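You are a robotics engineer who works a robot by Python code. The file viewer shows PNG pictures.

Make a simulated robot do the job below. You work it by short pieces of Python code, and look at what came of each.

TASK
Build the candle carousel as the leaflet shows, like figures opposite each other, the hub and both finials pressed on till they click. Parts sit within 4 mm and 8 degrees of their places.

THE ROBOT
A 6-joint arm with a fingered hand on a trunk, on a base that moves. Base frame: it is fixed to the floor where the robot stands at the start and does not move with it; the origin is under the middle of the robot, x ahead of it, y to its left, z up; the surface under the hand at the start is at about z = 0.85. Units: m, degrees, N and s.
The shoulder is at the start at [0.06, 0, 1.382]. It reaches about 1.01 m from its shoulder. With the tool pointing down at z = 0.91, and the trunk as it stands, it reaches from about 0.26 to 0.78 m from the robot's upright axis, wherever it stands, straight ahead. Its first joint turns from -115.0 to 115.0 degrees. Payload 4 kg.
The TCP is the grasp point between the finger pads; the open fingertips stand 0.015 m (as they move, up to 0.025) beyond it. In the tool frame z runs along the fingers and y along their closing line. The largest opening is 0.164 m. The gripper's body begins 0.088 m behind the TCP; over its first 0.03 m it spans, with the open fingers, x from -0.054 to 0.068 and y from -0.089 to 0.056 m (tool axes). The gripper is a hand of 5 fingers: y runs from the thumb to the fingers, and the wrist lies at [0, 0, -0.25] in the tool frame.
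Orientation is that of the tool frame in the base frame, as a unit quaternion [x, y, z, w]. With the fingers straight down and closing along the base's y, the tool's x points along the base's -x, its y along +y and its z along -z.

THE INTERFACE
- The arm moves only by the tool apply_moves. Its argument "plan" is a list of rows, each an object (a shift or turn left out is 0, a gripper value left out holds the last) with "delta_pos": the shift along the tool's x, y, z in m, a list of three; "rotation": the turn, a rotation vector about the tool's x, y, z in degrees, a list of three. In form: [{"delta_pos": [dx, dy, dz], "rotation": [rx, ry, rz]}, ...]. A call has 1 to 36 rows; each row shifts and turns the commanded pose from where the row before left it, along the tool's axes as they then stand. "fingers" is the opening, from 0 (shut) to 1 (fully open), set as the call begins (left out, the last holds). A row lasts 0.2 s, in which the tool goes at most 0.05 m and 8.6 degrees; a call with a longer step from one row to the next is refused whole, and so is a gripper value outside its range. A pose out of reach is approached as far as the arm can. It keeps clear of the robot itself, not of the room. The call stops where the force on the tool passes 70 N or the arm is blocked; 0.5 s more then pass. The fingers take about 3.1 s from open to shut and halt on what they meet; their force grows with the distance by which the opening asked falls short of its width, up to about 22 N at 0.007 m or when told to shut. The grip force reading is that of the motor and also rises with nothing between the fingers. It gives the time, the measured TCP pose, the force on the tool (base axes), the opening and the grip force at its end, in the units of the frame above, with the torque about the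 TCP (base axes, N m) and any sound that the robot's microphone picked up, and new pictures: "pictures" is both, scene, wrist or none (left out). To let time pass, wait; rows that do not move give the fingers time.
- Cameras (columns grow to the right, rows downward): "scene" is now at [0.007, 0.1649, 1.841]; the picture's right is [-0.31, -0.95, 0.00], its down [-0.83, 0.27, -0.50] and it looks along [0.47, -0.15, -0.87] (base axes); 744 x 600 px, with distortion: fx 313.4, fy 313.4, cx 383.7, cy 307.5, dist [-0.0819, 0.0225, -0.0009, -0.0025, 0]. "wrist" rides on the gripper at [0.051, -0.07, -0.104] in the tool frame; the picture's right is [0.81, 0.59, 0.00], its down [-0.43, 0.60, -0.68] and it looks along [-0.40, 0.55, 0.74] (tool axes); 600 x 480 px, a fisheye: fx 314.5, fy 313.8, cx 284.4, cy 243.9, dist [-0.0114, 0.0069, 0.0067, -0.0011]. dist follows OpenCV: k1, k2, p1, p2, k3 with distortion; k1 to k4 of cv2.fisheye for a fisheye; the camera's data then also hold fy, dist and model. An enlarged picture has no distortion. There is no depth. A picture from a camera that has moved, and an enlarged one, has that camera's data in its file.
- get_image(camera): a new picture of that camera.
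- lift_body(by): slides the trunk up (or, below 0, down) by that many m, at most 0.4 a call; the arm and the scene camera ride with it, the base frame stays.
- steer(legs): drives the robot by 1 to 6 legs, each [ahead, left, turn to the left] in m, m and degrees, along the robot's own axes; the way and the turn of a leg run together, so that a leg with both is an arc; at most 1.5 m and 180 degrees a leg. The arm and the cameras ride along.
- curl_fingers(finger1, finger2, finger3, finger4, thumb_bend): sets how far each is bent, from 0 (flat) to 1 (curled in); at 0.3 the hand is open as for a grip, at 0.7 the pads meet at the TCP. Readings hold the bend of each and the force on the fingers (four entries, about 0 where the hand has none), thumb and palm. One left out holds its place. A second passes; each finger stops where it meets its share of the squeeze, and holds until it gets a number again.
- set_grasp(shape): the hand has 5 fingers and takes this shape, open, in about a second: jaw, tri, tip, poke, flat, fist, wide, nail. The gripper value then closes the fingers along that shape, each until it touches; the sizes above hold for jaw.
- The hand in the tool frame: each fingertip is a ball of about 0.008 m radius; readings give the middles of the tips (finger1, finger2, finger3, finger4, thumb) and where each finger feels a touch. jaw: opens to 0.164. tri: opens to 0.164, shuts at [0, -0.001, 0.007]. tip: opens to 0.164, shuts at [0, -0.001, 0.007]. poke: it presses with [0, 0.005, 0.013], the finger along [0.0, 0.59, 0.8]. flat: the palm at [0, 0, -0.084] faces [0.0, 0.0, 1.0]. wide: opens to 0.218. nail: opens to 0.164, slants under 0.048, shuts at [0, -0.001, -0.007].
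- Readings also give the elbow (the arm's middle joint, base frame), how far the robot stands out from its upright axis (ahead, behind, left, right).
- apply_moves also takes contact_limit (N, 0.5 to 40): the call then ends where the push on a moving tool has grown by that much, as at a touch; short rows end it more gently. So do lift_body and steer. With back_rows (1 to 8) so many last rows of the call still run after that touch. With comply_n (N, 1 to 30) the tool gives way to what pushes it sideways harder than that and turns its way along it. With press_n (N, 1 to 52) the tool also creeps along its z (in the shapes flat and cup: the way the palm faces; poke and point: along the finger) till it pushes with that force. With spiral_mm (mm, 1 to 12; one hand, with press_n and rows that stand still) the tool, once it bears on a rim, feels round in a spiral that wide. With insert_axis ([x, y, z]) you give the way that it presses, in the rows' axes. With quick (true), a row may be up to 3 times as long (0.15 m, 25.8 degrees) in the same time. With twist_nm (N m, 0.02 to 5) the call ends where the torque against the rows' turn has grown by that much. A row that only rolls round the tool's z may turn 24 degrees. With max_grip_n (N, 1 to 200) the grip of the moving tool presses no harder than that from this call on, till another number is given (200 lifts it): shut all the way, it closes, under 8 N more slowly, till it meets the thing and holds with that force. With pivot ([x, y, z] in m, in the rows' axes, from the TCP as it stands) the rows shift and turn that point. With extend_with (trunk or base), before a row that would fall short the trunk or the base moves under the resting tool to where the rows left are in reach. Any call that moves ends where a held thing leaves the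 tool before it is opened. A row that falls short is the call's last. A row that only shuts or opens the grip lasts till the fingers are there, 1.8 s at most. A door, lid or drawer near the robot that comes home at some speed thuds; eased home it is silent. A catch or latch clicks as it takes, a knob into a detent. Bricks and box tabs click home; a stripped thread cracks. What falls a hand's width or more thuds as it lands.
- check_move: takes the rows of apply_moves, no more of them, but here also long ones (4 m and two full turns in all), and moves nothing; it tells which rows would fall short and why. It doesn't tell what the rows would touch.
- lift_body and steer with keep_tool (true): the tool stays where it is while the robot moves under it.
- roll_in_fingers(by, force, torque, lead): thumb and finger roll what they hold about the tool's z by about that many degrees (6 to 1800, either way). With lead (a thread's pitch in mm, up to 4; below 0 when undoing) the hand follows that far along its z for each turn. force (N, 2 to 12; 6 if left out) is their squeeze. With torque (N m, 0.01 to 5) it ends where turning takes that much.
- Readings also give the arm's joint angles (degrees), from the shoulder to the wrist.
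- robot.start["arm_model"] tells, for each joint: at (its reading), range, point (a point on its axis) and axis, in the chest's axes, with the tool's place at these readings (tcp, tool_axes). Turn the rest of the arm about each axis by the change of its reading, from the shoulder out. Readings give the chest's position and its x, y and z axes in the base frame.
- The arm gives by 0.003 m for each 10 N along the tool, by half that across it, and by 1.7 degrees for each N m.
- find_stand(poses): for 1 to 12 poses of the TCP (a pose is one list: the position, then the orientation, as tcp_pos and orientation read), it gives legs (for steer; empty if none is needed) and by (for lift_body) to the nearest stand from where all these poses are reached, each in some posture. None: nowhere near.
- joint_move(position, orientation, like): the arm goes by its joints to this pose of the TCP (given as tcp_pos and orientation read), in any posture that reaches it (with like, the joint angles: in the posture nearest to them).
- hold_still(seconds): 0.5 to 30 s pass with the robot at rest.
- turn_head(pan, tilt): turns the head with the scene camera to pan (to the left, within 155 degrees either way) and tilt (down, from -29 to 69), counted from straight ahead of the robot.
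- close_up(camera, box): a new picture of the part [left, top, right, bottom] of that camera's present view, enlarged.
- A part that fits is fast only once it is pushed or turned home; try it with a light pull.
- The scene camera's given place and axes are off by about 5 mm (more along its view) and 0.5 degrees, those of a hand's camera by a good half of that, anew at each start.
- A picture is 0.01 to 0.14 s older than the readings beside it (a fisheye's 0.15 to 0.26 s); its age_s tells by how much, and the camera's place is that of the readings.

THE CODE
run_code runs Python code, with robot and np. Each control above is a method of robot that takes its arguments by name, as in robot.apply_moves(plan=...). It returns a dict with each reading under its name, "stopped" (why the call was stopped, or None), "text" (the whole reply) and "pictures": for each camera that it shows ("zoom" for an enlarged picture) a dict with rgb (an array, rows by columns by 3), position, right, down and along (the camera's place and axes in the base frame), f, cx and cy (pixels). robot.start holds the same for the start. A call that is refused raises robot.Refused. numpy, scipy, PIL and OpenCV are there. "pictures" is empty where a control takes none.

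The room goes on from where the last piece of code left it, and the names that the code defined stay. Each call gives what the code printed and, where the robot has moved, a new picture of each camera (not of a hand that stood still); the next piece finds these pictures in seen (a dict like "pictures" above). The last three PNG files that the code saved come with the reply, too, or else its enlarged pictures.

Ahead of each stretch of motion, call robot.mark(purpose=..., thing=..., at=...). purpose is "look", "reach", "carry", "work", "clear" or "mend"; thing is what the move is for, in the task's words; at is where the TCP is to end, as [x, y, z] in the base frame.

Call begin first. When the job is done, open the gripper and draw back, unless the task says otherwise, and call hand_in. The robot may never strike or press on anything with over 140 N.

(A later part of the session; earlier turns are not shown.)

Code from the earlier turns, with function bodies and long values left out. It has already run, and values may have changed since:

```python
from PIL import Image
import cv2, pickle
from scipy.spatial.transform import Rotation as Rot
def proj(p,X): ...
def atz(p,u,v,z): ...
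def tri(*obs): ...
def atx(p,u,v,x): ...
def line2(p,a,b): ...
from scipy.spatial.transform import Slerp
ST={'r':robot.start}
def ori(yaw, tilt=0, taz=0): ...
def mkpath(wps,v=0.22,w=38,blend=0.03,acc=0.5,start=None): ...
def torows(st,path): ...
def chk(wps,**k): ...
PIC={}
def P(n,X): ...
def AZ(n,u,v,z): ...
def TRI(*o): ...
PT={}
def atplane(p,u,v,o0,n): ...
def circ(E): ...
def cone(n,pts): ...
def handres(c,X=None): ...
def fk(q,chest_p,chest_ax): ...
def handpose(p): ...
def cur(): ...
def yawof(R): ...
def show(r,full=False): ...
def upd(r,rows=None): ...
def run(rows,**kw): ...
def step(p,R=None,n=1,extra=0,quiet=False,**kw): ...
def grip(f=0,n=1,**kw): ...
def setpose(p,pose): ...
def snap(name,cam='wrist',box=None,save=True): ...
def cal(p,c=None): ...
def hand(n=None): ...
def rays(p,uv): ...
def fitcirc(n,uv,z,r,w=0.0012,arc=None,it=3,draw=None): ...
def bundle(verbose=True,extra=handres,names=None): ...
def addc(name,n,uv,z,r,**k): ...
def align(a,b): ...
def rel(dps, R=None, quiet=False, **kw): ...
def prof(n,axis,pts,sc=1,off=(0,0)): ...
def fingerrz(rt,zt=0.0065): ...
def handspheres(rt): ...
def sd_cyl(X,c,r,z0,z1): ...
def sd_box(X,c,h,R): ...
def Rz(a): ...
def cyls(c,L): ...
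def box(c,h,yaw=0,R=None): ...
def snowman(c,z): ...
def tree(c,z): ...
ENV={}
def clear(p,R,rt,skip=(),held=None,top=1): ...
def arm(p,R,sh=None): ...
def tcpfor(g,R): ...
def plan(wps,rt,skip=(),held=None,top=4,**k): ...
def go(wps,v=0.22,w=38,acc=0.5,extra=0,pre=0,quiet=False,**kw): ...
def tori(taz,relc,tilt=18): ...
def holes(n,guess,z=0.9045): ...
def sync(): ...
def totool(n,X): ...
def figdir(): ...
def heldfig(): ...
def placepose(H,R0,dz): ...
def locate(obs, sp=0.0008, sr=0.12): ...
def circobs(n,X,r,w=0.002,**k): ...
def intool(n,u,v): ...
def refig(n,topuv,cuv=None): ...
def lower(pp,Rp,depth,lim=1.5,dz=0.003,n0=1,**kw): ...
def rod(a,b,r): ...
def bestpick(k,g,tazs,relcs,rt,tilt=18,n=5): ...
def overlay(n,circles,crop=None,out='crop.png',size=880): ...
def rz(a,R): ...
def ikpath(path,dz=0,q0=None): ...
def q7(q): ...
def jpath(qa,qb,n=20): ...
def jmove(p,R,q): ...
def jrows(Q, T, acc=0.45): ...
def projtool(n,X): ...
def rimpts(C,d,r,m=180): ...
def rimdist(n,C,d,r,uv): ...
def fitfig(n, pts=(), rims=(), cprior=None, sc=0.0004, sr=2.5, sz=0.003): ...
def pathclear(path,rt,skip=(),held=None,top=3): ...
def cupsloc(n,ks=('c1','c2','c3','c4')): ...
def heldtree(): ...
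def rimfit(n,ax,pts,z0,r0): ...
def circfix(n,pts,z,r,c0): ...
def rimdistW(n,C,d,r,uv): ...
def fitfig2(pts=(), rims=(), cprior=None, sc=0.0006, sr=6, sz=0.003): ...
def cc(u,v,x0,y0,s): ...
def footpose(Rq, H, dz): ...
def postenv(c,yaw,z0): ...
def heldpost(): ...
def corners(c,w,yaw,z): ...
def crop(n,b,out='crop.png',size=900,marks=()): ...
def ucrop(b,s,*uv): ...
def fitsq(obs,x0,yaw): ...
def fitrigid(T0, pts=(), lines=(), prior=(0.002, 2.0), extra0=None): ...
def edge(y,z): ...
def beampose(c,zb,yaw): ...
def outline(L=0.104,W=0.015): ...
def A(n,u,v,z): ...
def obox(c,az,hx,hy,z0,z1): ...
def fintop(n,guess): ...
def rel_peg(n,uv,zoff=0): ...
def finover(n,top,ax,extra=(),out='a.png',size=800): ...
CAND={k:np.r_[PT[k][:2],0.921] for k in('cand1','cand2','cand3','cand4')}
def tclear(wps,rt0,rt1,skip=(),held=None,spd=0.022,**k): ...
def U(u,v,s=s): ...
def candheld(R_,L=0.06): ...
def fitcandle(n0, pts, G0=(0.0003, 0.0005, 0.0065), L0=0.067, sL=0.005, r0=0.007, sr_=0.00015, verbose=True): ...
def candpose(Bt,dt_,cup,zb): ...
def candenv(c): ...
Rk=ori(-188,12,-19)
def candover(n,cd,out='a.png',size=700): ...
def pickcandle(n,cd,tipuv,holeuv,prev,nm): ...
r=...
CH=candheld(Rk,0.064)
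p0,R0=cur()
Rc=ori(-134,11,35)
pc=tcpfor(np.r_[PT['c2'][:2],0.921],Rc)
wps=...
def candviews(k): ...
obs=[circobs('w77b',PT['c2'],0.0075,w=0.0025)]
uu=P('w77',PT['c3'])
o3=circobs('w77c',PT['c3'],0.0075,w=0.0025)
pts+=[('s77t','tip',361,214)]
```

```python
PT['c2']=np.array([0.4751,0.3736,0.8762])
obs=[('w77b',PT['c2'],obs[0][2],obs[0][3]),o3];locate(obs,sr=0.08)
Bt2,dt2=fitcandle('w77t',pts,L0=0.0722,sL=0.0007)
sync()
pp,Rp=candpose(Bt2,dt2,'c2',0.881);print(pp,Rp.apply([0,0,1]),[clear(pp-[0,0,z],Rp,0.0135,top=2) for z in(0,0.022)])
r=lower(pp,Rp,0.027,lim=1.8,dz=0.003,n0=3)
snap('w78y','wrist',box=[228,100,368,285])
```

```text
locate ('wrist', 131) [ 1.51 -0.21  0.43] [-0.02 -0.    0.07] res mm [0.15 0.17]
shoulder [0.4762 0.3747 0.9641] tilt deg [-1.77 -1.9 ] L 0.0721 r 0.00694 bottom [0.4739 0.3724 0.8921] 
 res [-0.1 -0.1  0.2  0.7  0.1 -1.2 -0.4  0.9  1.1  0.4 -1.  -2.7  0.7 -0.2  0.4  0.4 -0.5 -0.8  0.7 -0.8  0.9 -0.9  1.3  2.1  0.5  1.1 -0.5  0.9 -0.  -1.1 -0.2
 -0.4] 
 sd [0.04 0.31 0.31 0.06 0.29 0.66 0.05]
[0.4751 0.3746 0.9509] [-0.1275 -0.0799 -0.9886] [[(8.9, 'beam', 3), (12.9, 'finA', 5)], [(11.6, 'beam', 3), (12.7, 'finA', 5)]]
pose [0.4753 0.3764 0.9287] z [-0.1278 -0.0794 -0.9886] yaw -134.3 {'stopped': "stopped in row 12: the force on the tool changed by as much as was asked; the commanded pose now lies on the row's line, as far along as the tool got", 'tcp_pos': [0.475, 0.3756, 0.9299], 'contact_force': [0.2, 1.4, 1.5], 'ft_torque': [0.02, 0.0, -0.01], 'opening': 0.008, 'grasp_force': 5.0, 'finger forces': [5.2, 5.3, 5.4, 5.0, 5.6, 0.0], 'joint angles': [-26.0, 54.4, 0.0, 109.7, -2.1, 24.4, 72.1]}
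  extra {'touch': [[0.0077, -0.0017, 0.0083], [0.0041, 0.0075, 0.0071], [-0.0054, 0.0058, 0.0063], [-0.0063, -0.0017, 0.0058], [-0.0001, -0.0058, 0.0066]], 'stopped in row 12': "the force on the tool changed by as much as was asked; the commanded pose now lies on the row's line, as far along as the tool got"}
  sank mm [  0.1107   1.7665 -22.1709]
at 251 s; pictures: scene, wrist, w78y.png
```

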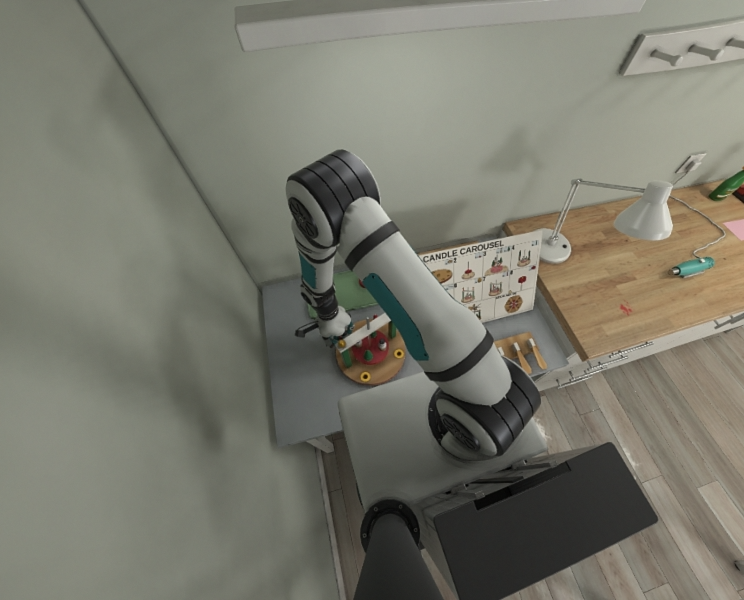

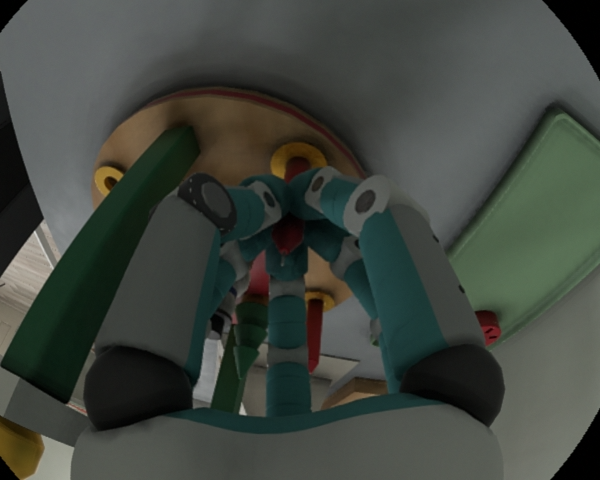

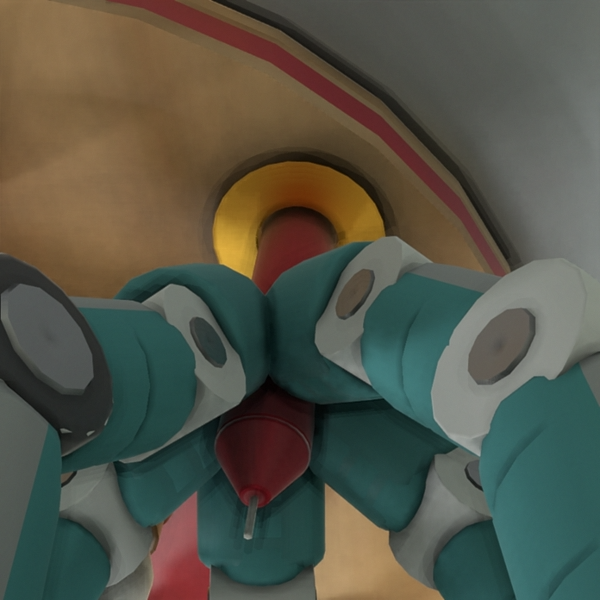

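```python
robot.mark(purpose='clear',thing='candle',at=[0.50,0.385,0.99])
r=grip(0.16,max_grip_n=200)
ENV['candle_c2']=candenv(PT['c2'])
p0,R0=cur()
Rk=ori(-260,12,48);pk=tcpfor(CAND['cand2'],Rk)
wps=[(p0+[0.003,0.001,0.035],R0,0.09),(p0+[0.03,0.012,0.07],R0,0.15),(np.r_[0.57,0.36,1.02],ori(-160,10,35)),(np.r_[0.645,0.17,1.04],ori(-222,12,42)),(np.r_[0.657,-0.03,1.03],Rk),(pk+[0.002,0.005,0.07],Rk,0.18),(pk+[0,0,0.04],Rk,0.08)]
plan(wps,0.0215,top=8,w=41);print(clear(pk,Rk,0.0215,skip=('cand2',),top=3))
st,path=mkpath(wps,w=41);print(np.round(ikpath(path)[::3]))
```

```text
pose [0.4755 0.3764 0.9285] z [-0.1278 -0.0794 -0.9886] yaw -134.3 {'stopped': None, 'tcp_pos': [0.4753, 0.3757, 0.9292], 'contact_force': [0.6, 0.3, -0.2], 'ft_torque': [0.03, 0.01, -0.01], 'opening': 0.0264, 'grasp_force': 0.1, 'finger forces': [0.1, 0.0, 0.0, 0.1, 0.0, 0.1], 'joint angles': [-26.0, 54.4, 0.0, 109.7, -2.1, 24.4, 72.1]}
  extra {'mean force': [0.04, 0.03, 0.79]}
  tips [[0.0204, -0.0063, 0.0071], [0.0133, 0.017, 0.0073], [-0.0121, 0.0165, 0.007], [-0.0191, -0.0065, 0.0067], [0.0002, -0.021, 0.0072]]
clearance [(-8.8, 'leafback', 2, 18), (3.0, 'candle_c2', 2, 1), (9.9, 'beam', 3, 2), (11.1, 'post2', 3, 0), (11.9, 'cand2', 3, 27), (12.9, 'figA', 2, 0), (13.2, 'finA', 5, 0), (18.4, 'platform', 2, 0)]
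27 rows; every row is in reach
[(9.2, 'leafback', 2), (12.3, 'cand1', 0), (21.9, 'wall', 7)]
[[-26.  54. 109.  -2.  25.  72.]
 [-26.  49. 110.  -2.  30.  72.]
 [-22.  48. 102.  -3.  39.  86.]
 [-16.  49.  97.  -6.  44. 105.]
 [ -8.  50.  94.  -8.  46. 123.]
 [ -0.  52.  89. -11.  49. 141.]
 [ 11.  55.  84. -13.  49. 155.]
 [ 21.  61.  73. -15.  50. 158.]
 [ 26.  69.  64. -15.  51. 154.]]
at 252 s; pictures: scene, wrist
```

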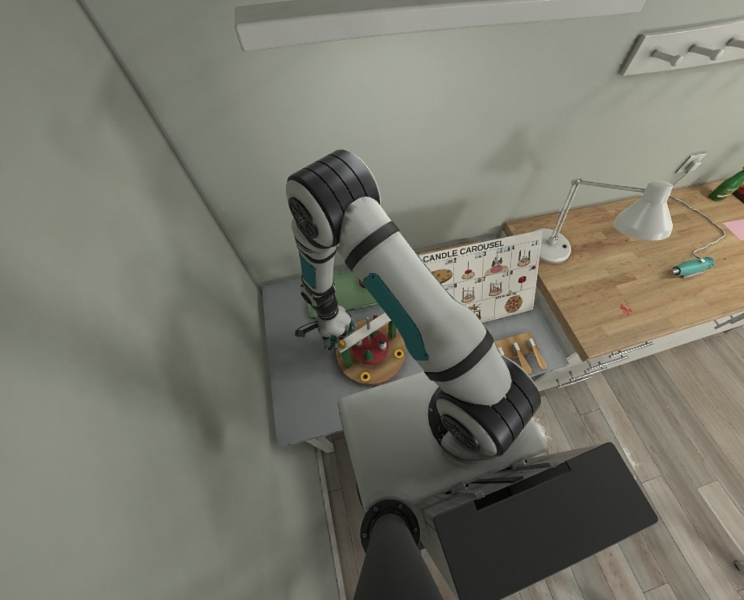

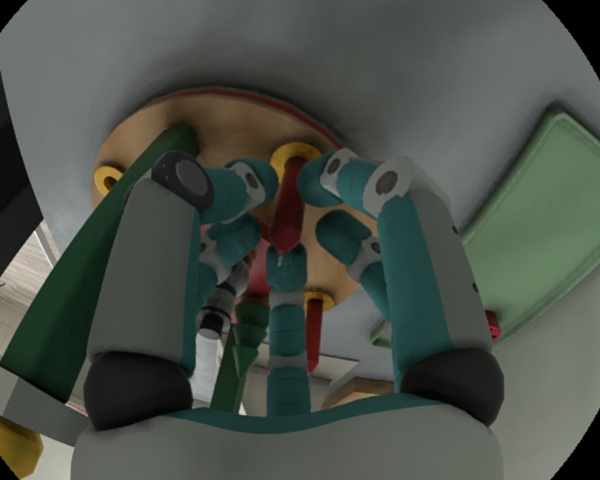

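```python
for y in(0.08,-0.1):
    print([(z,round(0.7-float(ENV['leafback'](np.array([[0.7,y,z]]))[0]),3),round(0.7-float(ENV['leaflet'](np.array([[0.7,y,z]]))[0]),3)) for z in(0.87,0.95,1.0,1.05,1.1,1.15)])
print(TRI(('w70',45,370),('w72y',0,0)) if False else '')
print('gusset foot',AZ('w75',172,78,0.853),AZ('w70',222,128,0.853))
Image.fromarray(np.hstack([PIC['w70']['rgb'],PIC['w75']['rgb']])).save('a.png')
wps=[(p0+[0.003,0.001,0.035],R0,0.09),(p0+[0.03,0.012,0.07],R0,0.15),(np.r_[0.58,0.36,1.02],ori(-160,9,35)),(np.r_[0.668,0.17,1.04],ori(-222,7,48)),(np.r_[0.666,-0.03,1.03],ori(-260,9,55)),(pk+[0.003,0.005,0.07],Rk,0.18),(pk+[0,0,0.04],Rk,0.08)]
plan(wps,0.0215,top=10,w=41)
```

```text
[(0.87, 0.605, 0.472), (0.95, 0.605, 0.512), (1.0, 0.605, 0.537), (1.05, 0.605, 0.562), (1.1, 0.605, 0.577), (1.15, 0.588, 0.573)]
[(0.87, 0.596, 0.464), (0.95, 0.596, 0.504), (1.0, 0.596, 0.529), (1.05, 0.596, 0.553), (1.1, 0.596, 0.568), (1.15, 0.58, 0.564)]

gusset foot [0.6028 0.0058 0.853 ] [0.6006 0.0055 0.853 ]
clearance [(3.0, 'candle_c2', 2, 1), (4.1, 'leafback', 2, 18), (9.9, 'beam', 3, 2), (11.1, 'post2', 3, 0), (11.9, 'cand2', 3, 27), (12.9, 'figA', 2, 0), (13.2, 'finA', 5, 0), (18.4, 'platform', 2, 0), (19.9, 'wall', 7, 19), (25.6, 'cand1', 0, 27)]
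27 rows; every row is in reach
at 252 s; pictures: scene, wrist, a.png
```

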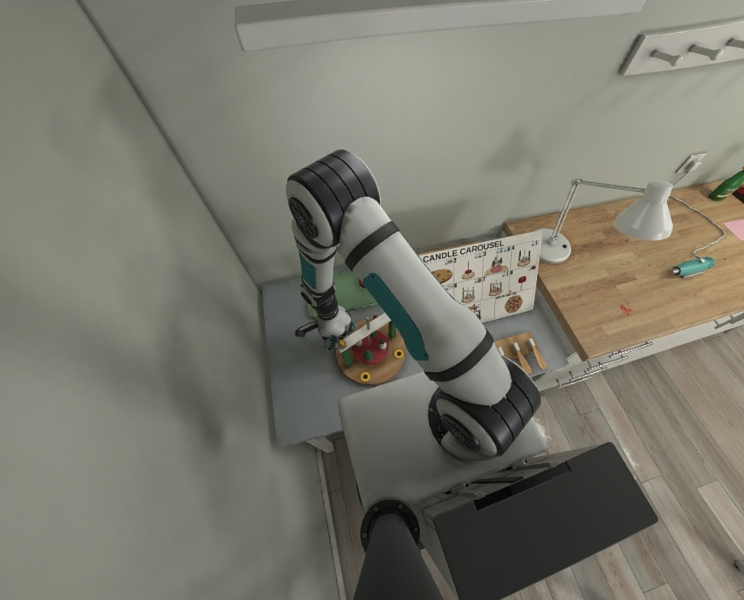

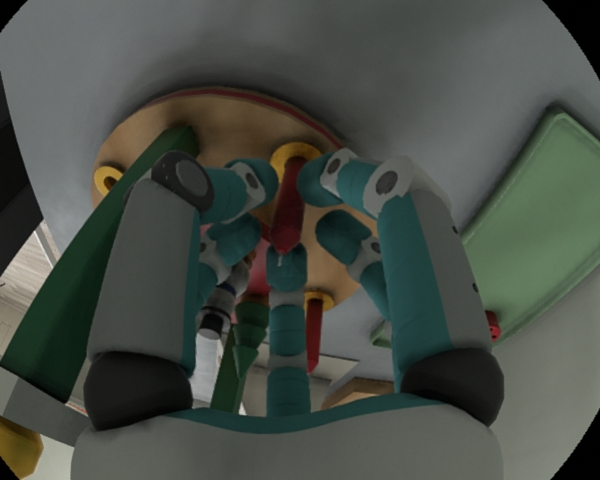

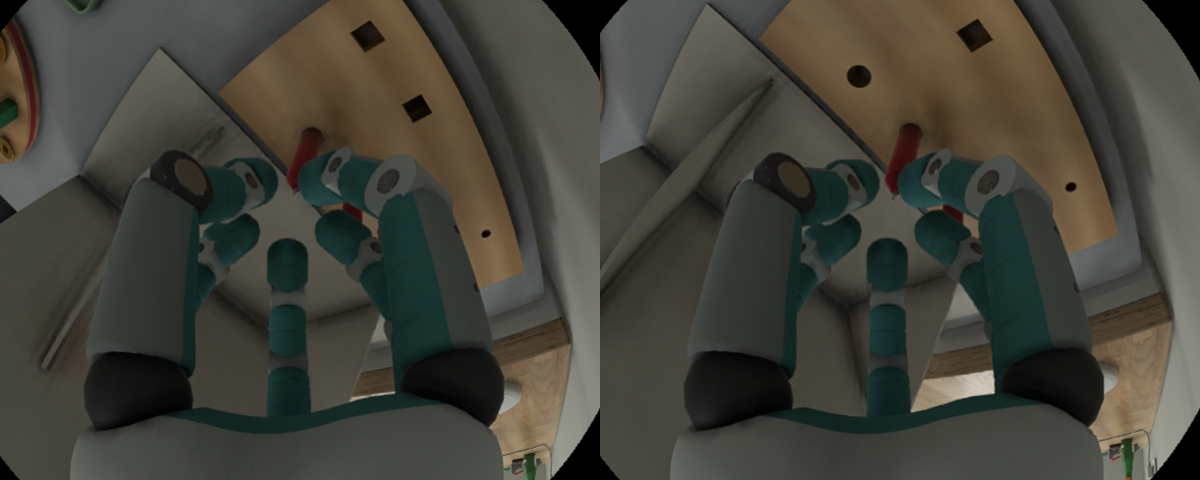

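```python
robot.mark(purpose='reach',thing='candle',at=[float(x) for x in pk])
go(wps,w=41)
snap('w79','wrist',save=False);snap('w79z','wrist',box=[218,115,338,235],save=False);candover('w79z','cand2',size=600)
snap('s79','scene',box=[328,302,404,366])
```

```text
pose [ 0.6583 -0.1397  0.9662] z [-0.136  -0.1466 -0.9798] yaw 100.26 {'stopped': None, 'tcp_pos': [0.6584, -0.1404, 0.9664], 'contact_force': [-0.1, 0.0, 0.5], 'ft_torque': [0.01, 0.0, 0.0], 'opening': 0.0264, 'grasp_force': 0.1, 'finger forces': [0.0, 0.0, 0.0, 0.0, 0.1, 0.1], 'joint angles': [26.3, 70.3, 0.0, 63.4, -14.4, 50.4, 153.0]}
  err mm [ 2.2151 -0.4594 -1.1127] deg [ 0.4967 -0.1472  0.2332]
at 258 s; pictures: scene, wrist, a.png, s79.png
```

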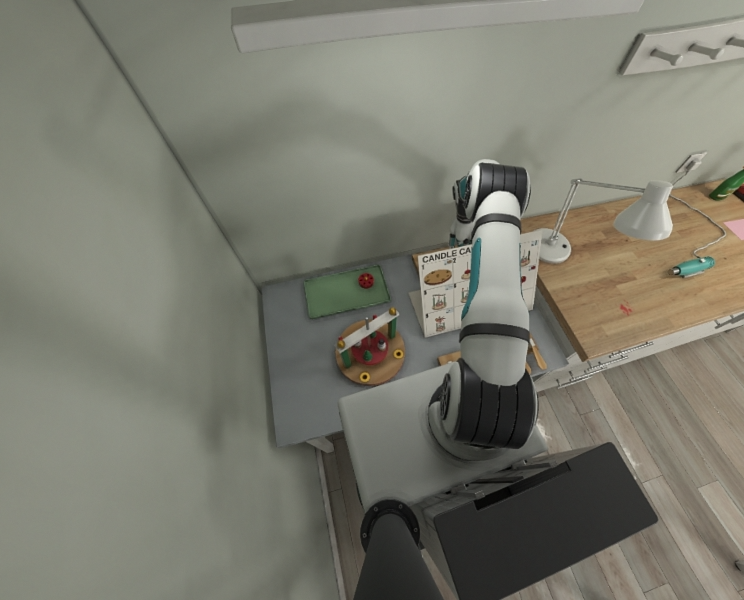

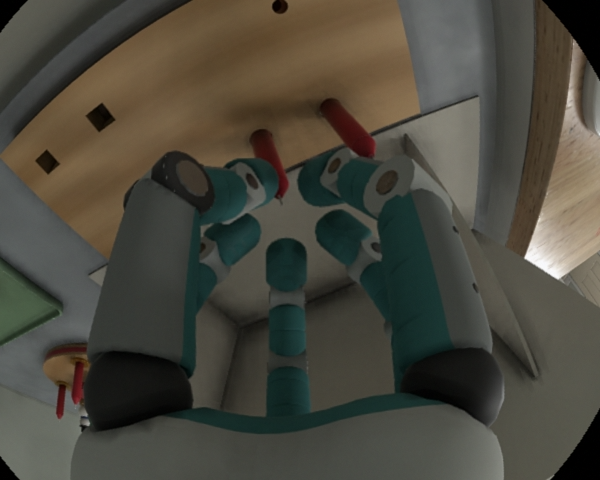

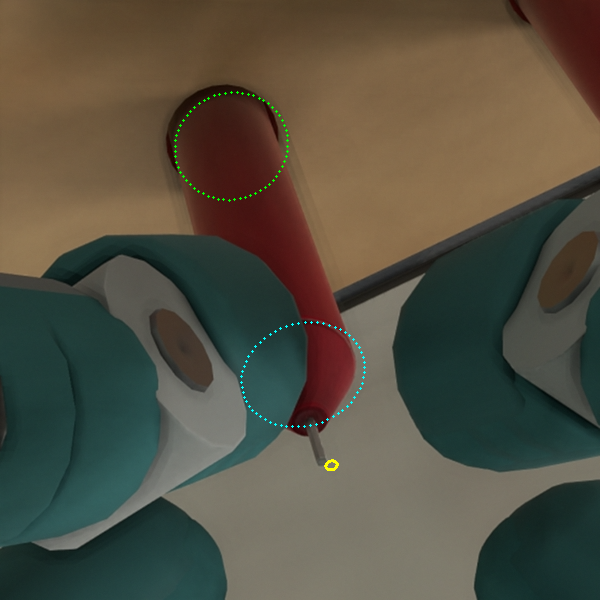

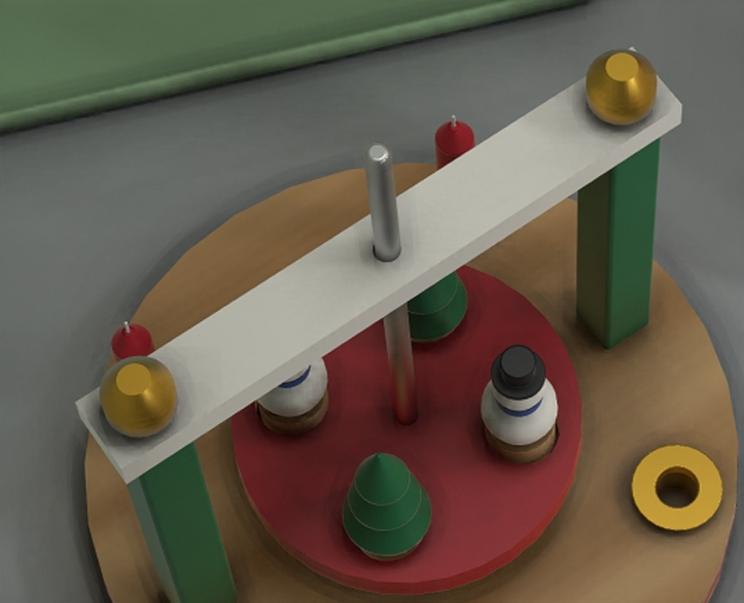

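```python
u,c,rr,q=fitcirc('w79z',(223,139),0.8765,0.0078,w=0.0012,arc=(-120,70));print(u,c,rr,q)
uu=P('w79',np.r_[PT['cand1'][:2],0.8765]);snap('w79h','wrist',box=[uu[0]-25,uu[1]-25,uu[0]+25,uu[1]+25],save=False)
o=circobs('w79h',np.r_[PT['cand1'][:2],0.8765],0.0078,w=0.002,arc=(-100,100))
locate([('w79z',PT['cand2'],322,461),('w79z',np.r_[PT['cand2'][:2],0.8765],u[0],u[1]),o],sr=0.05)
sync();print(cur()[0])
go([(pk+[0,0,0.022],Rk,0.1),(pk,Rk,0.08)],acc=0.3)
snap('w80z','wrist',box=[218,135,338,275],save=False);candover('w80z','cand2',size=600)
```

```text
[222.0812 139.2339] [ 0.6568 -0.1397  0.8765] 0.007692707137300192 0.8958333333333333
   w79h [272.5 302.3] [ 0.6543 -0.1894  0.8765] 7.72 0.92
locate ('wrist', 135) [-0.97 -0.7   0.4 ] [-0.02  0.04 -0.  ] res mm [0.53 0.3  0.59]
[ 0.6573 -0.1404  0.9667]
pose [ 0.6567 -0.1389  0.9271] z [-0.1394 -0.1549 -0.978 ] yaw 100.13 {'stopped': None, 'tcp_pos': [0.6569, -0.1388, 0.9275], 'contact_force': [-0.9, -0.3, 0.2], 'ft_torque': [0.03, -0.01, -0.02], 'opening': 0.0264, 'grasp_force': 0.0, 'finger forces': [0.1, 0.0, 0.0, 0.0, 0.0, 0.1], 'joint angles': [26.1, 75.6, 0.0, 59.5, -15.3, 49.1, 154.1]}
  err mm [ 0.6578  0.3426 -0.2925] deg [-0.0043  0.0379  0.1277]
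at 260 s; pictures: scene, wrist, a.png
```

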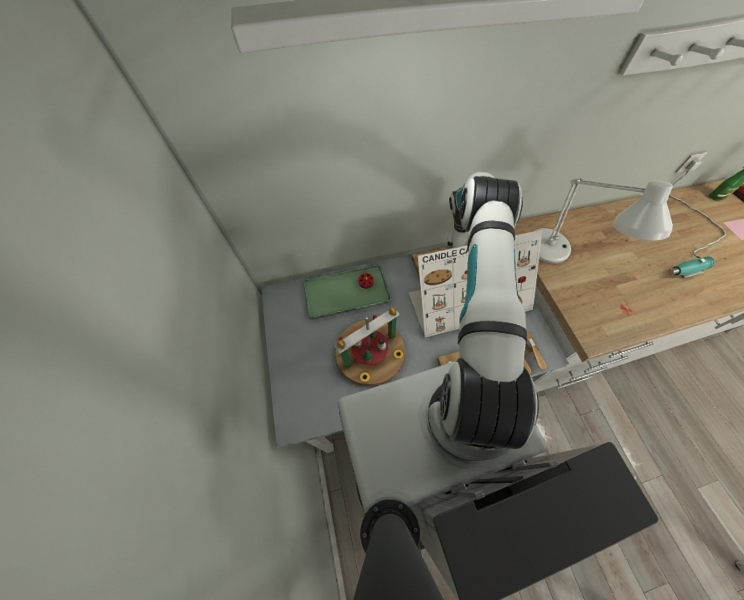

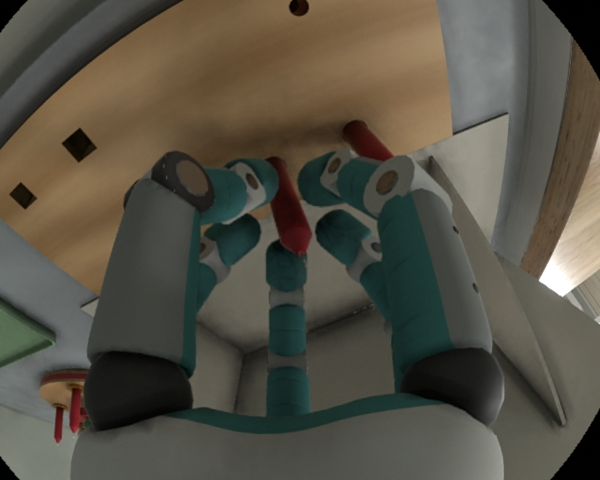

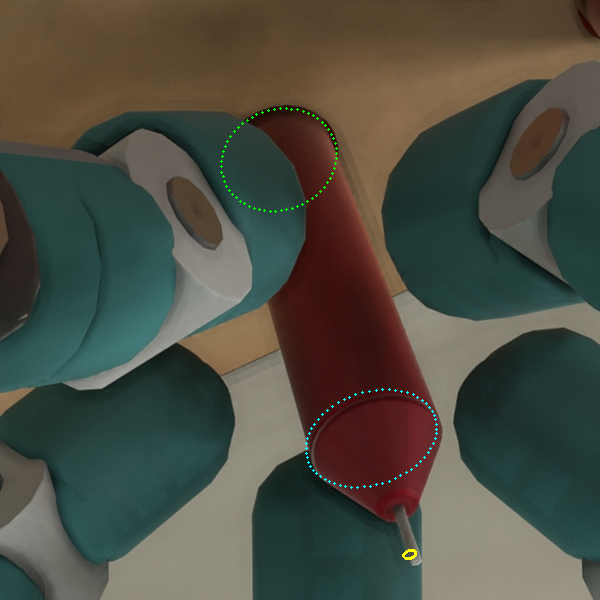

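```python
r=grip(0,max_grip_n=5)
if r['grasp_force']<3.5: r=grip(0)
ENV.pop('cand2',None)
CH=candheld(Rk,0.064)
def q6():
    q=ST['r']['joint angles'];return np.array([q[0],q[1],q[3],q[4],q[5],q[6]])
def ik1(p,R,q):return ikpath([(p,R)],q0=q7(q))[0]
def jplan(wps,tail,v=0.22,w=41,acc=0.45,nsub=4):
    # wps: Cartesian waypoints (pos,Rot[,speed]) followed on this branch; tail: [(q,seconds)]
    p0,R0=cur();q=ik1(p0,R0,q6());Q=[q];T=[0]
    for wp in wps:
        p,R=np.array(wp[0],float),wp[1];vv=wp[2] if len(wp)>2 else v
        dt=max(np.linalg.norm(p-p0)/vv,np.degrees((R0.inv()*R).magnitude())/w);sl=Slerp([0,1],Rot.concatenate([R0,R]))
        for t in np.linspace(0,1,nsub+1)[1:]:
            q=ik1(p0+(p-p0)*t,sl(t),q);Q.append(q);T.append(T[-1]+dt/nsub)
        p0,R0=p,R
    for qq,dt in (tail(q) if callable(tail) else tail):Q.append(np.array(qq,float));T.append(T[-1]+dt)
    path,qs=jrows(Q,T,acc);return path,qs
def negq(p,R,qref):
    q=np.array(qref,float).copy();q[4]=-12;q[3]=0;return ik1(p,R,q)
Rc=ori(-113,11,195);pc=tcpfor(np.r_[PT['c3'][:2],0.921],Rc)
p0,R0=cur()
wps=[(p0+[0,0,0.03],R0,0.07),(p0+[0.008,0.015,0.08],R0,0.15),(np.r_[0.668,0.0,1.03],ori(-255,9,55)),(np.r_[0.668,0.17,1.07],ori(-222,7,48)),(np.r_[0.50,0.33,1.145],ori(-160,0)),(np.r_[0.385,0.342,1.14],ori(-130,0)),(np.r_[0.345,0.342,1.06],ori(-116,0),0.16)]
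def tail(q):
    qh=negq(pc+[0,0,0.034],Rc,q);print('hover q',np.round(qh,1),'from',np.round(q,1))
    qm=negq(np.r_[0.333,0.332,0.995],ori(-114,7,209),q);print('mid q',np.round(qm,1))
    return [(qm,0.6),(qh,0.55)]
path,qs=jplan(wps,tail);print(len(path));print(np.round(qs[-14:],1))
pathclear([cur()]+path,0.0135,held=CH,top=8)
rows=torows(cur(),path);print(max(np.linalg.norm(x['rotation']) for x in rows),max(np.linalg.norm(x['delta_pos']) for x in rows))
print(robot.check_move(plan=rows[:36])['text'].split('\nfingertips')[0])
```

```text
pose [ 0.6571 -0.1387  0.9269] z [-0.1395 -0.155  -0.978 ] yaw 100.2 {'stopped': None, 'tcp_pos': [0.657, -0.1387, 0.9273], 'contact_force': [0.0, -1.0, 0.2], 'ft_torque': [0.02, -0.01, 0.02], 'opening': 0.0084, 'grasp_force': 5.2, 'finger forces': [4.9, 5.3, 4.9, 5.7, 5.2, 0.0], 'joint angles': [26.1, 75.6, 0.0, 59.6, -15.3, 49.1, 154.1]}
  extra {'mean force': [0.12, 0.02, 0.37], 'touch': [[0.0073, -0.0013, 0.0057], [0.0045, 0.0058, 0.0063], [-0.0044, 0.0062, 0.0059], [-0.0069, -0.0019, 0.0071], [-0.0002, -0.007, 0.0069]]}
  tips [[0.0117, -0.0043, 0.0072], [0.0081, 0.0107, 0.0068], [-0.0062, 0.0115, 0.0072], [-0.0114, -0.0039, 0.0069], [0.0002, -0.0117, 0.0071]]
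hover q [-31.7  43.1 146.3   9.3 -20.2  45.6] from [-30.9  21.2 146.1  -0.3  12.7  57. ]
mid q [-30.5  34.6 149.1   1.3 -10.8  53.1]
34
[[-20.3  17.7 127.9  -0.2  34.4  83.8]
 [-22.4  14.7 132.6  -0.1  32.6  78.1]
 [-24.7  12.  137.3  -0.1  30.7  72.4]
 [-26.9  11.  141.   -0.1  28.   67.6]
 [-28.5  13.3 143.5  -0.2  23.2  63.5]
 [-29.7  17.3 145.   -0.2  17.5  60.1]
 [-30.5  21.9 146.2  -0.1  10.9  57.3]
 [-30.7  26.3 147.2   0.3   3.8  55.6]
 [-30.6  30.7 148.1   0.9  -3.8  54.2]
 [-30.7  34.5 148.5   2.1  -9.9  52.5]
 [-31.   37.9 147.9   4.5 -14.4  50.1]
 [-31.4  40.7 147.1   7.  -17.5  47.8]
 [-31.7  42.5 146.5   8.8 -19.6  46.1]
 [-31.7  43.1 146.3   9.3 -20.2  45.6]]
clearance [(-20.5, 'stand', 9, 0), (3.5, 'table', 9, 0), (10.5, 'beam', 1, 34), (13.1, 'leafback', 2, 10), (14.1, 'wall', 7, 6), (15.5, 'post2', 1, 34), (16.0, 'base', 9, 34), (16.2, 'finA', 1, 28)]
8.199119612551742 0.04382226260882126
would fall short: row 29, 30, 31, 32, 33 (row 29: joint 3 at its end (1 is at the shoulder); short by 0.02 m and 2.0 degrees; another posture of the arm reaches the last pose; with extend_with the robot looks for a place from which the rows are in reach)
at 261 s; pictures: scene, wrist
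```

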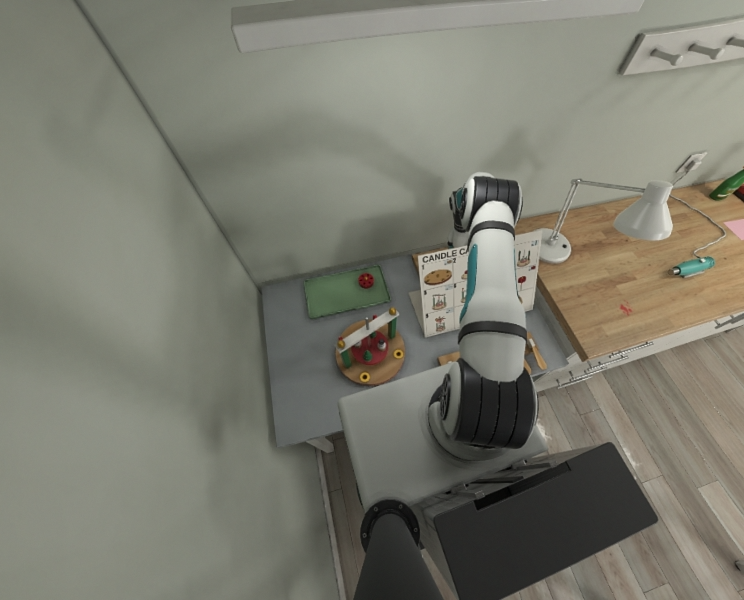

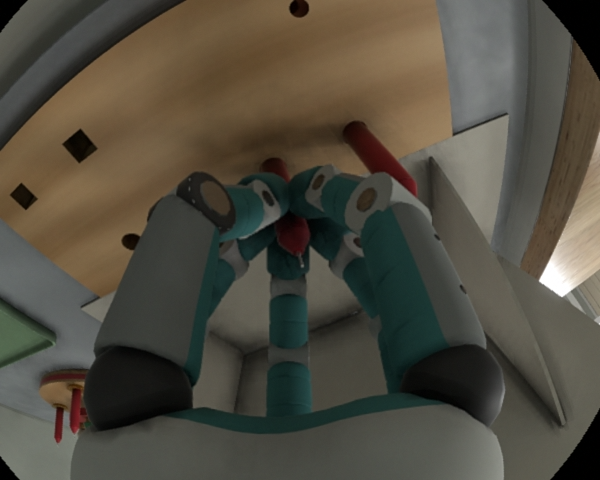

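```python
robot.mark(purpose='carry',thing='candle',at=[float(x) for x in pc])
r=upd(robot.lift_body(by=0.06));show(r);print(r['chest position'])
SH=np.array(r['chest position'])+[0.0585,0,0];snap('sfull','scene',save=False)
p0,R0=cur()
wps=[(p0+[0.008,0.03,0.03],R0,0.15),(np.r_[0.666,0.0,1.03],ori(-250,8,60)),(np.r_[0.668,0.17,1.07],ori(-220,7,48)),(np.r_[0.50,0.33,1.145],ori(-160,0)),(np.r_[0.385,0.342,1.14],ori(-130,0)),(np.r_[0.345,0.342,1.06],ori(-116,0),0.16)]
def tail(q):
    qh=negq(pc+[0,0,0.034],Rc,q);print('hover q',np.round(qh,1),'from',np.round(q,1))
    qm=negq(np.r_[0.335,0.332,0.995],ori(-114,7,209),q);print('mid q',np.round(qm,1))
    return [(qm,0.6),(qh,0.55)]
path,qs=jplan(wps,tail);print(len(path));print(np.round(qs[-14:],1))
pathclear([cur()]+path,0.0135,held=CH,top=8)
rows=torows(cur(),path);print(max(np.linalg.norm(x['rotation']) for x in rows),max(np.linalg.norm(x['delta_pos']) for x in rows))
print(robot.check_move(plan=rows[:36])['text'].split('\nfingertips')[0])
```

```text
pose [ 0.6572 -0.1391  0.9852] z [-0.1386 -0.1555 -0.9781] yaw 100.3 {'stopped': None, 'tcp_pos': [0.6566, -0.1391, 0.9853], 'contact_force': [0.5, 0.1, -0.1], 'ft_torque': [0.0, -0.01, 0.02], 'opening': 0.0087, 'grasp_force': 5.2, 'finger forces': [5.0, 5.3, 4.9, 5.6, 4.8, 0.0], 'joint angles': [26.0, 76.1, 0.0, 59.1, -15.4, 49.0, 154.2]}
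  extra {'touch': [[0.0064, -0.002, 0.0063], [0.0052, 0.0061, 0.0054], [-0.0038, 0.006, 0.006], [-0.0067, -0.0022, 0.0079], [0.0004, -0.0067, 0.0064]]}
[0.036, 0.1929, 1.4434]
hover q [-31.8  56.4 139.4   7.2 -26.6  47.9] from [-30.9  34.6 142.5  -1.4   2.9  58.2]
mid q [-30.3  48.7 142.9   0.7 -18.6  53.5]
30
[[-19.6  27.7 125.8  -0.3  26.5  85.9]
 [-21.8  25.2 130.6  -0.2  24.1  79.8]
 [-24.2  23.1 135.3  -0.2  21.5  74. ]
 [-26.5  22.3 139.2  -0.2  18.4  68.8]
 [-28.2  24.7 141.4  -0.3  13.9  64.5]
 [-29.5  29.4 142.2  -0.6   8.3  61.1]
 [-30.4  34.2 142.5  -0.9   2.6  58.6]
 [-30.7  39.1 142.6  -0.7  -4.2  56.7]
 [-30.5  43.8 142.7   0.  -11.2  55.1]
 [-30.5  48.  142.5   1.1 -17.2  53.4]
 [-30.8  51.4 141.6   3.  -21.3  51.5]
 [-31.3  54.1 140.5   5.2 -24.2  49.6]
 [-31.7  55.8 139.7   6.7 -26.   48.3]
 [-31.8  56.4 139.4   7.2 -26.6  47.9]]
clearance [(10.5, 'beam', 1, 28), (11.6, 'leafback', 2, 6), (15.0, 'wall', 7, 3), (15.5, 'finA', 1, 24), (15.5, 'post2', 1, 30), (16.0, 'base', 9, 30), (22.0, 'figD', 2, 30), (28.3, 'platform', 9, 30)]
8.201274110510878 0.04395480835199531
every row is in reach
at 262 s; pictures: scene, wrist
```

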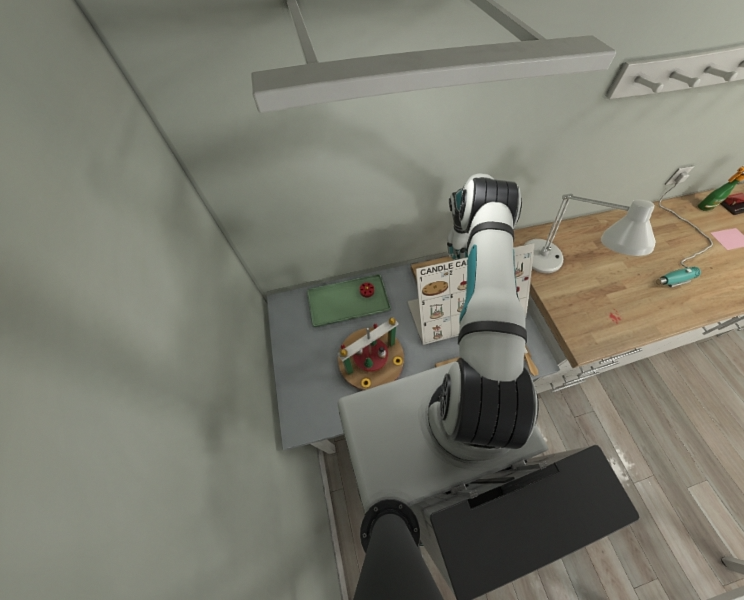

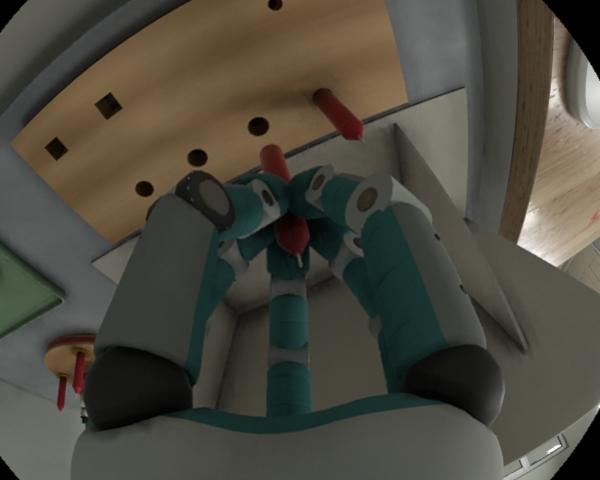

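```python
pcam=cal('sfull');pold=dict(pcam);pold['position']=np.array(pcam['position'])-[0,0,0.0625]
print(tri((pcam,258,112),(pold,239,53)),tri((pcam,253,73),(pold,232,8)))
r=ST['r'];el=np.array([fk(q7(q),np.array(r['chest position']),r['chest axes'])[2][3] for q in qs]);print(np.round(el[::3],3))
print([ (x,z,round(float(ENV['sill'](np.array([[x,0.1,z]]))[0]),3)) for x,z in[(0.4,1.6),(0.4,1.7),(0.3,1.75)]])
```

```text
(array([0.4639, 0.3874, 1.6992]), [0.0004, 0.0004]) (array([0.5061, 0.3814, 1.7253]), [0.0001, 0.0001])
[[0.411 0.04  1.493]
 [0.414 0.08  1.549]
 [0.413 0.145 1.593]
 [0.396 0.201 1.631]
 [0.351 0.232 1.686]
 [0.298 0.255 1.728]
 [0.254 0.263 1.753]
 [0.275 0.294 1.732]
 [0.33  0.33  1.671]
 [0.358 0.352 1.619]]
[(0.4, 1.6, 0.301), (0.4, 1.7, 0.301), (0.3, 1.75, 0.401)]
at 262 s; pictures: none, as the robot has not moved
```

```python
L=[(k,np.round(p['position'],3),np.round(p['along'],2)) for k,p in PIC.items() if p['cam']=='scene' and p['rgb'].shape[:2]==(600,744) and abs(p['f']-313.4)<2]
for l in L:print(l)
ks=[l[0] for l in L]
```

```text
('S0', array([0.007, 0.165, 1.841]), array([ 0.47, -0.15, -0.87]))
('sfull', array([0.043, 0.357, 1.904]), array([ 0.47, -0.15, -0.87]))
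at 262 s; pictures: none, as the robot has not moved
```

```python
a=cv2.resize(PIC['S0']['rgb'][0:150,130:650],None,fx=2.5,fy=2.5,interpolation=cv2.INTER_CUBIC);b=cv2.resize(PIC['sfull']['rgb'][0:150,130:650],None,fx=2.5,fy=2.5,interpolation=cv2.INTER_CUBIC)
Image.fromarray(np.vstack([a,b])).save('a.png')
```

```text
at 262 s; pictures: a.png
```

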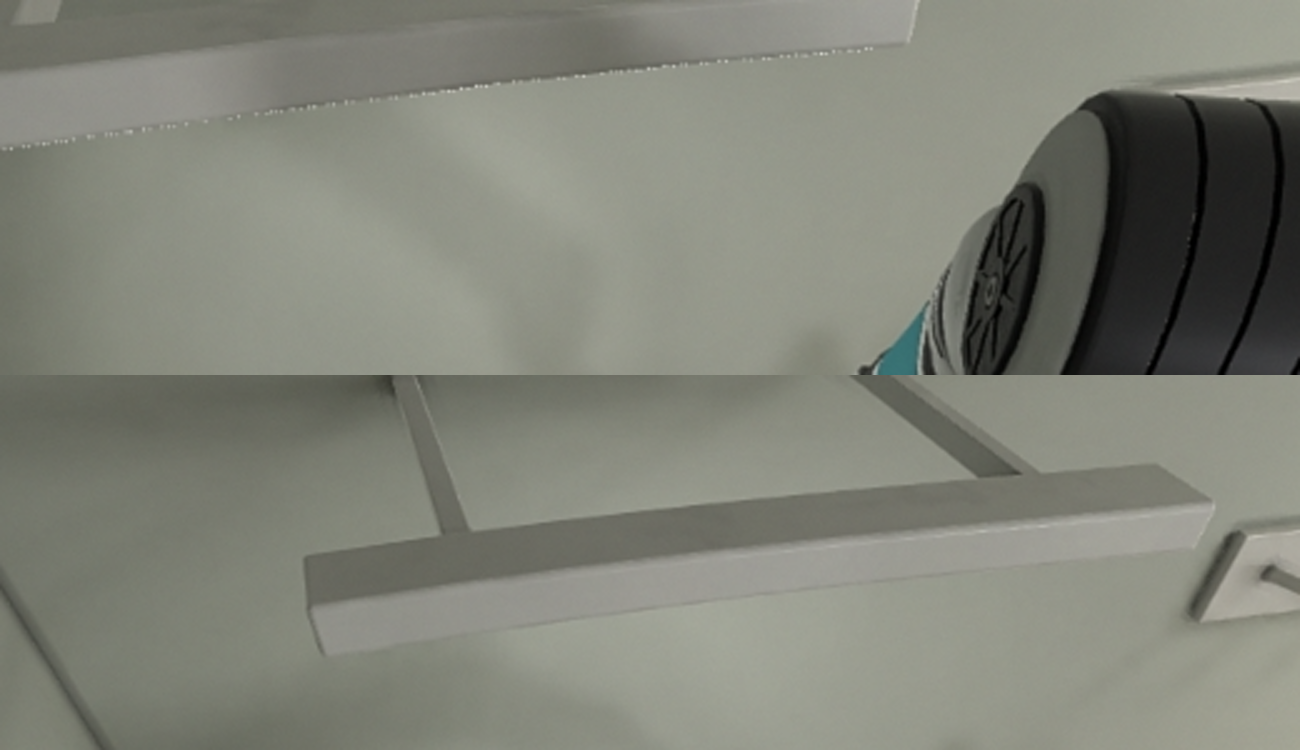

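```python
def cv(u,v,row):return (130+(u+.5)/2.5-.5,(v-375*row+.5)/2.5-.5)
X=TRI(('S0',*cv(910,43,0)),('sfull',*cv(1196,546,1)));print(X)
z=X[0][2];print(AZ('sfull',*cv(325,655,1),z),AZ('S0',*cv(0,150,0),z),AZ('S0',*cv(500,87,0),z),AZ('sfull',*cv(760,592,1),z))
```

```text
(array([ 0.4355, -0.1113,  1.7001]), [0.0003, 0.0003])
[0.4621 0.3856 1.7001] [0.4541 0.3082 1.7001] [0.4389 0.0946 1.7001] [0.4509 0.1614 1.7001]
at 262 s; pictures: none, as the robot has not moved
```

```python
r=ST['r'];q=q6();_,_,pts_=fk(q7(q),np.array(r['chest position']),r['chest axes']);E=pts_[3];print(E,r['elbow'])
a=np.radians(-q[0]);ax=np.array([-np.sin(a),np.cos(a),0])
overlay('sfull',[(E+ax*s,rr,c,ax) for s,rr,c in[(0.055,0.06,(255,0,0)),(-0.055,0.06,(0,255,0)),(0,0.06,(0,0,255))]],crop=(420,140,560,280),out='a.png',size=700)
LAMP=obox((0.472,0.136),86.9,0.25,0.024,1.70,1.728)
def armclear(qs,dz=0):
    r=ST['r'];best=(9,)
    for i,q in enumerate(qs):
        P_=fk(q7(q),np.array(r['chest position'])+[0,0,dz],r['chest axes'])[2];E=P_[3];W=P_[5];S_=P_[1]
        X=np.array([E+(W-E)*t for t in np.linspace(0,1,8)]+[E+(S_-E)*t for t in(0.25,0.5)]);d=LAMP(X)
        if d.min()<best[0]:best=(round(float(d.min()),3),i,int(d.argmin()),np.round(E,3))
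    print('arm axis to lamp',best)
armclear(qs)
```

```text
[0.4105 0.0378 1.4901] [0.4086, 0.0379, 1.4909]
arm axis to lamp (0.086, 10, 0, array([0.382, 0.212, 1.651]))
at 262 s; pictures: a.png
```

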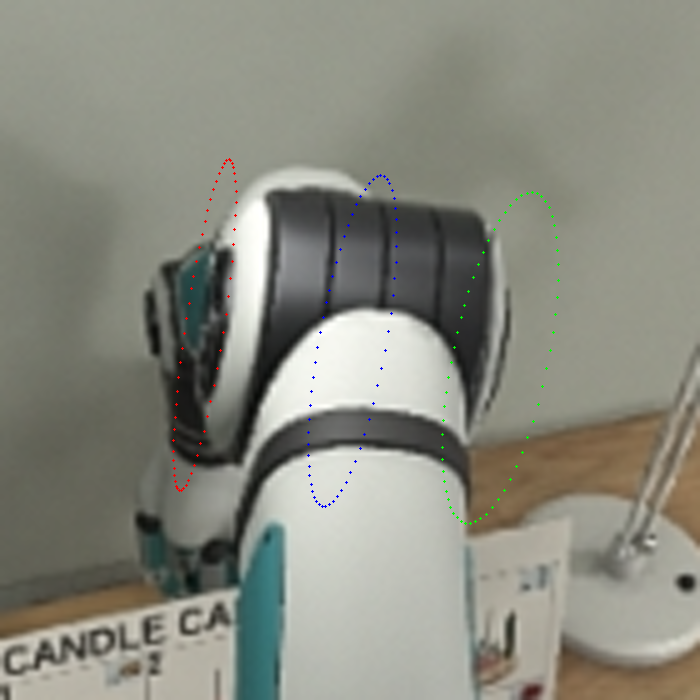

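```python
def armparts(q,dz=0):
    r=ST['r'];P_=fk(q7(q),np.array(r['chest position'])+[0,0,dz],r['chest axes'])[2];E=P_[3];W=P_[5];F=P_[4];d=(W-F)/np.linalg.norm(W-F);F0=F+d*((E-F)@d)
    return E,F0,F,W
E,F0,F,W=armparts(q6());print(E,F0,F,W,np.linalg.norm(E-F0),np.linalg.norm(F-F0))
dF=(W-F)/np.linalg.norm(W-F)
overlay('sfull',[(F0+dF*s,0.045,c,dF) for s,c in[(0,(255,0,0)),(0.05,(0,255,0)),(0.11,(0,0,255))]],crop=(420,140,560,280),out='a.png',size=700)
def armclear(qs,dz=0):
    best=(9,)
    for i,q in enumerate(qs):
        E,F0,F,W=armparts(q,dz);X=np.array([E]+[F0+(W-F0)*t for t in np.linspace(0.1,1,10)]);d=LAMP(X)-np.r_[0.06,[0.047]*10]
        if d.min()<best[0]:best=(round(float(d.min()),3),i,int(d.argmin()),np.round(E,3))
    print('arm to lamp',best)
armclear(qs)
```

```text
[0.4105 0.0378 1.4901] [0.4354 0.0255 1.5175] [ 0.5171 -0.0145  1.4256] [ 0.6908 -0.0996  1.2302] 0.03899572500853697 0.12935745547126698
arm to lamp (0.007, 11, 1, array([0.367, 0.222, 1.669]))
at 262 s; pictures: a.png
```

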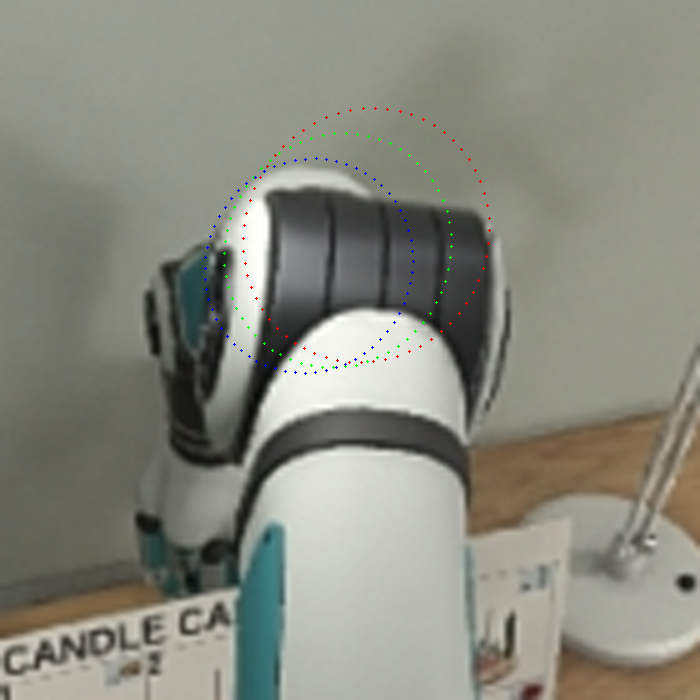

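```python
def armclear(qs,dz=0):
    best=(9,)
    for i,q in enumerate(qs):
        E,F0,F,W=armparts(q,dz);X=np.array([E+(F-E)*t for t in np.linspace(0,1,6)]+[F+(W-F)*t for t in np.linspace(0.1,1,6)]);d=LAMP(X)-np.r_[0.06,[0.05]*5,[0.045]*6]
        if d.min()<best[0]:best=(round(float(d.min()),3),i,int(d.argmin()),np.round(E,3))
    print('arm to lamp',best);return best[0]
ENV['lamp']=LAMP
c=armclear(qs)
if c>0.018:
    r=run(rows);show(r);print('err',(cur()[0]-path[-1][0])*1000,np.degrees((cur()[1]*path[-1][1].inv()).as_rotvec()))
    def candviews(k):
        snap('w%d'%k,'wrist',save=False);snap('w%dt'%k,'wrist',box=[262,210,322,275],save=False);snap('w%db'%k,'wrist',box=[240,110,315,185],save=False)
        Image.fromarray(np.hstack([PIC['w%dt'%k]['rgb'],PIC['w%db'%k]['rgb']])).save('a.png')
        uu=P('sfull',cur()[0]-[0,0,0.03]);snap('s%dt'%k,'scene',box=[uu[0]-12,uu[1]-12,uu[0]+12,uu[1]+16])
    candviews(81)
```

```text
arm to lamp (0.026, 10, 0, array([0.382, 0.212, 1.651]))
pose [0.3489 0.3334 0.9604] z [ 0.1822  0.0427 -0.9823] yaw -113.04 {'stopped': None, 'tcp_pos': [0.3487, 0.3332, 0.9604], 'contact_force': [-0.3, 0.8, 0.6], 'ft_torque': [0.0, -0.02, 0.03], 'opening': 0.0094, 'grasp_force': 5.3, 'finger forces': [4.9, 4.8, 4.7, 5.0, 5.2, 0.0], 'joint angles': [-31.5, 56.6, 0.0, 139.0, 7.5, -26.2, 47.4]}
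  extra {'touch': [[0.0064, -0.0017, 0.0062], [0.0052, 0.0049, 0.0058], [-0.0036, 0.0057, 0.0058], [-0.0072, -0.0024, 0.0076], [-0.0004, -0.0071, 0.0075]]}
err [ 1.9387  0.8385 -1.0162] [-0.3795  0.1252 -0.0708]
at 269 s; pictures: scene, wrist, a.png, s81t.png
```

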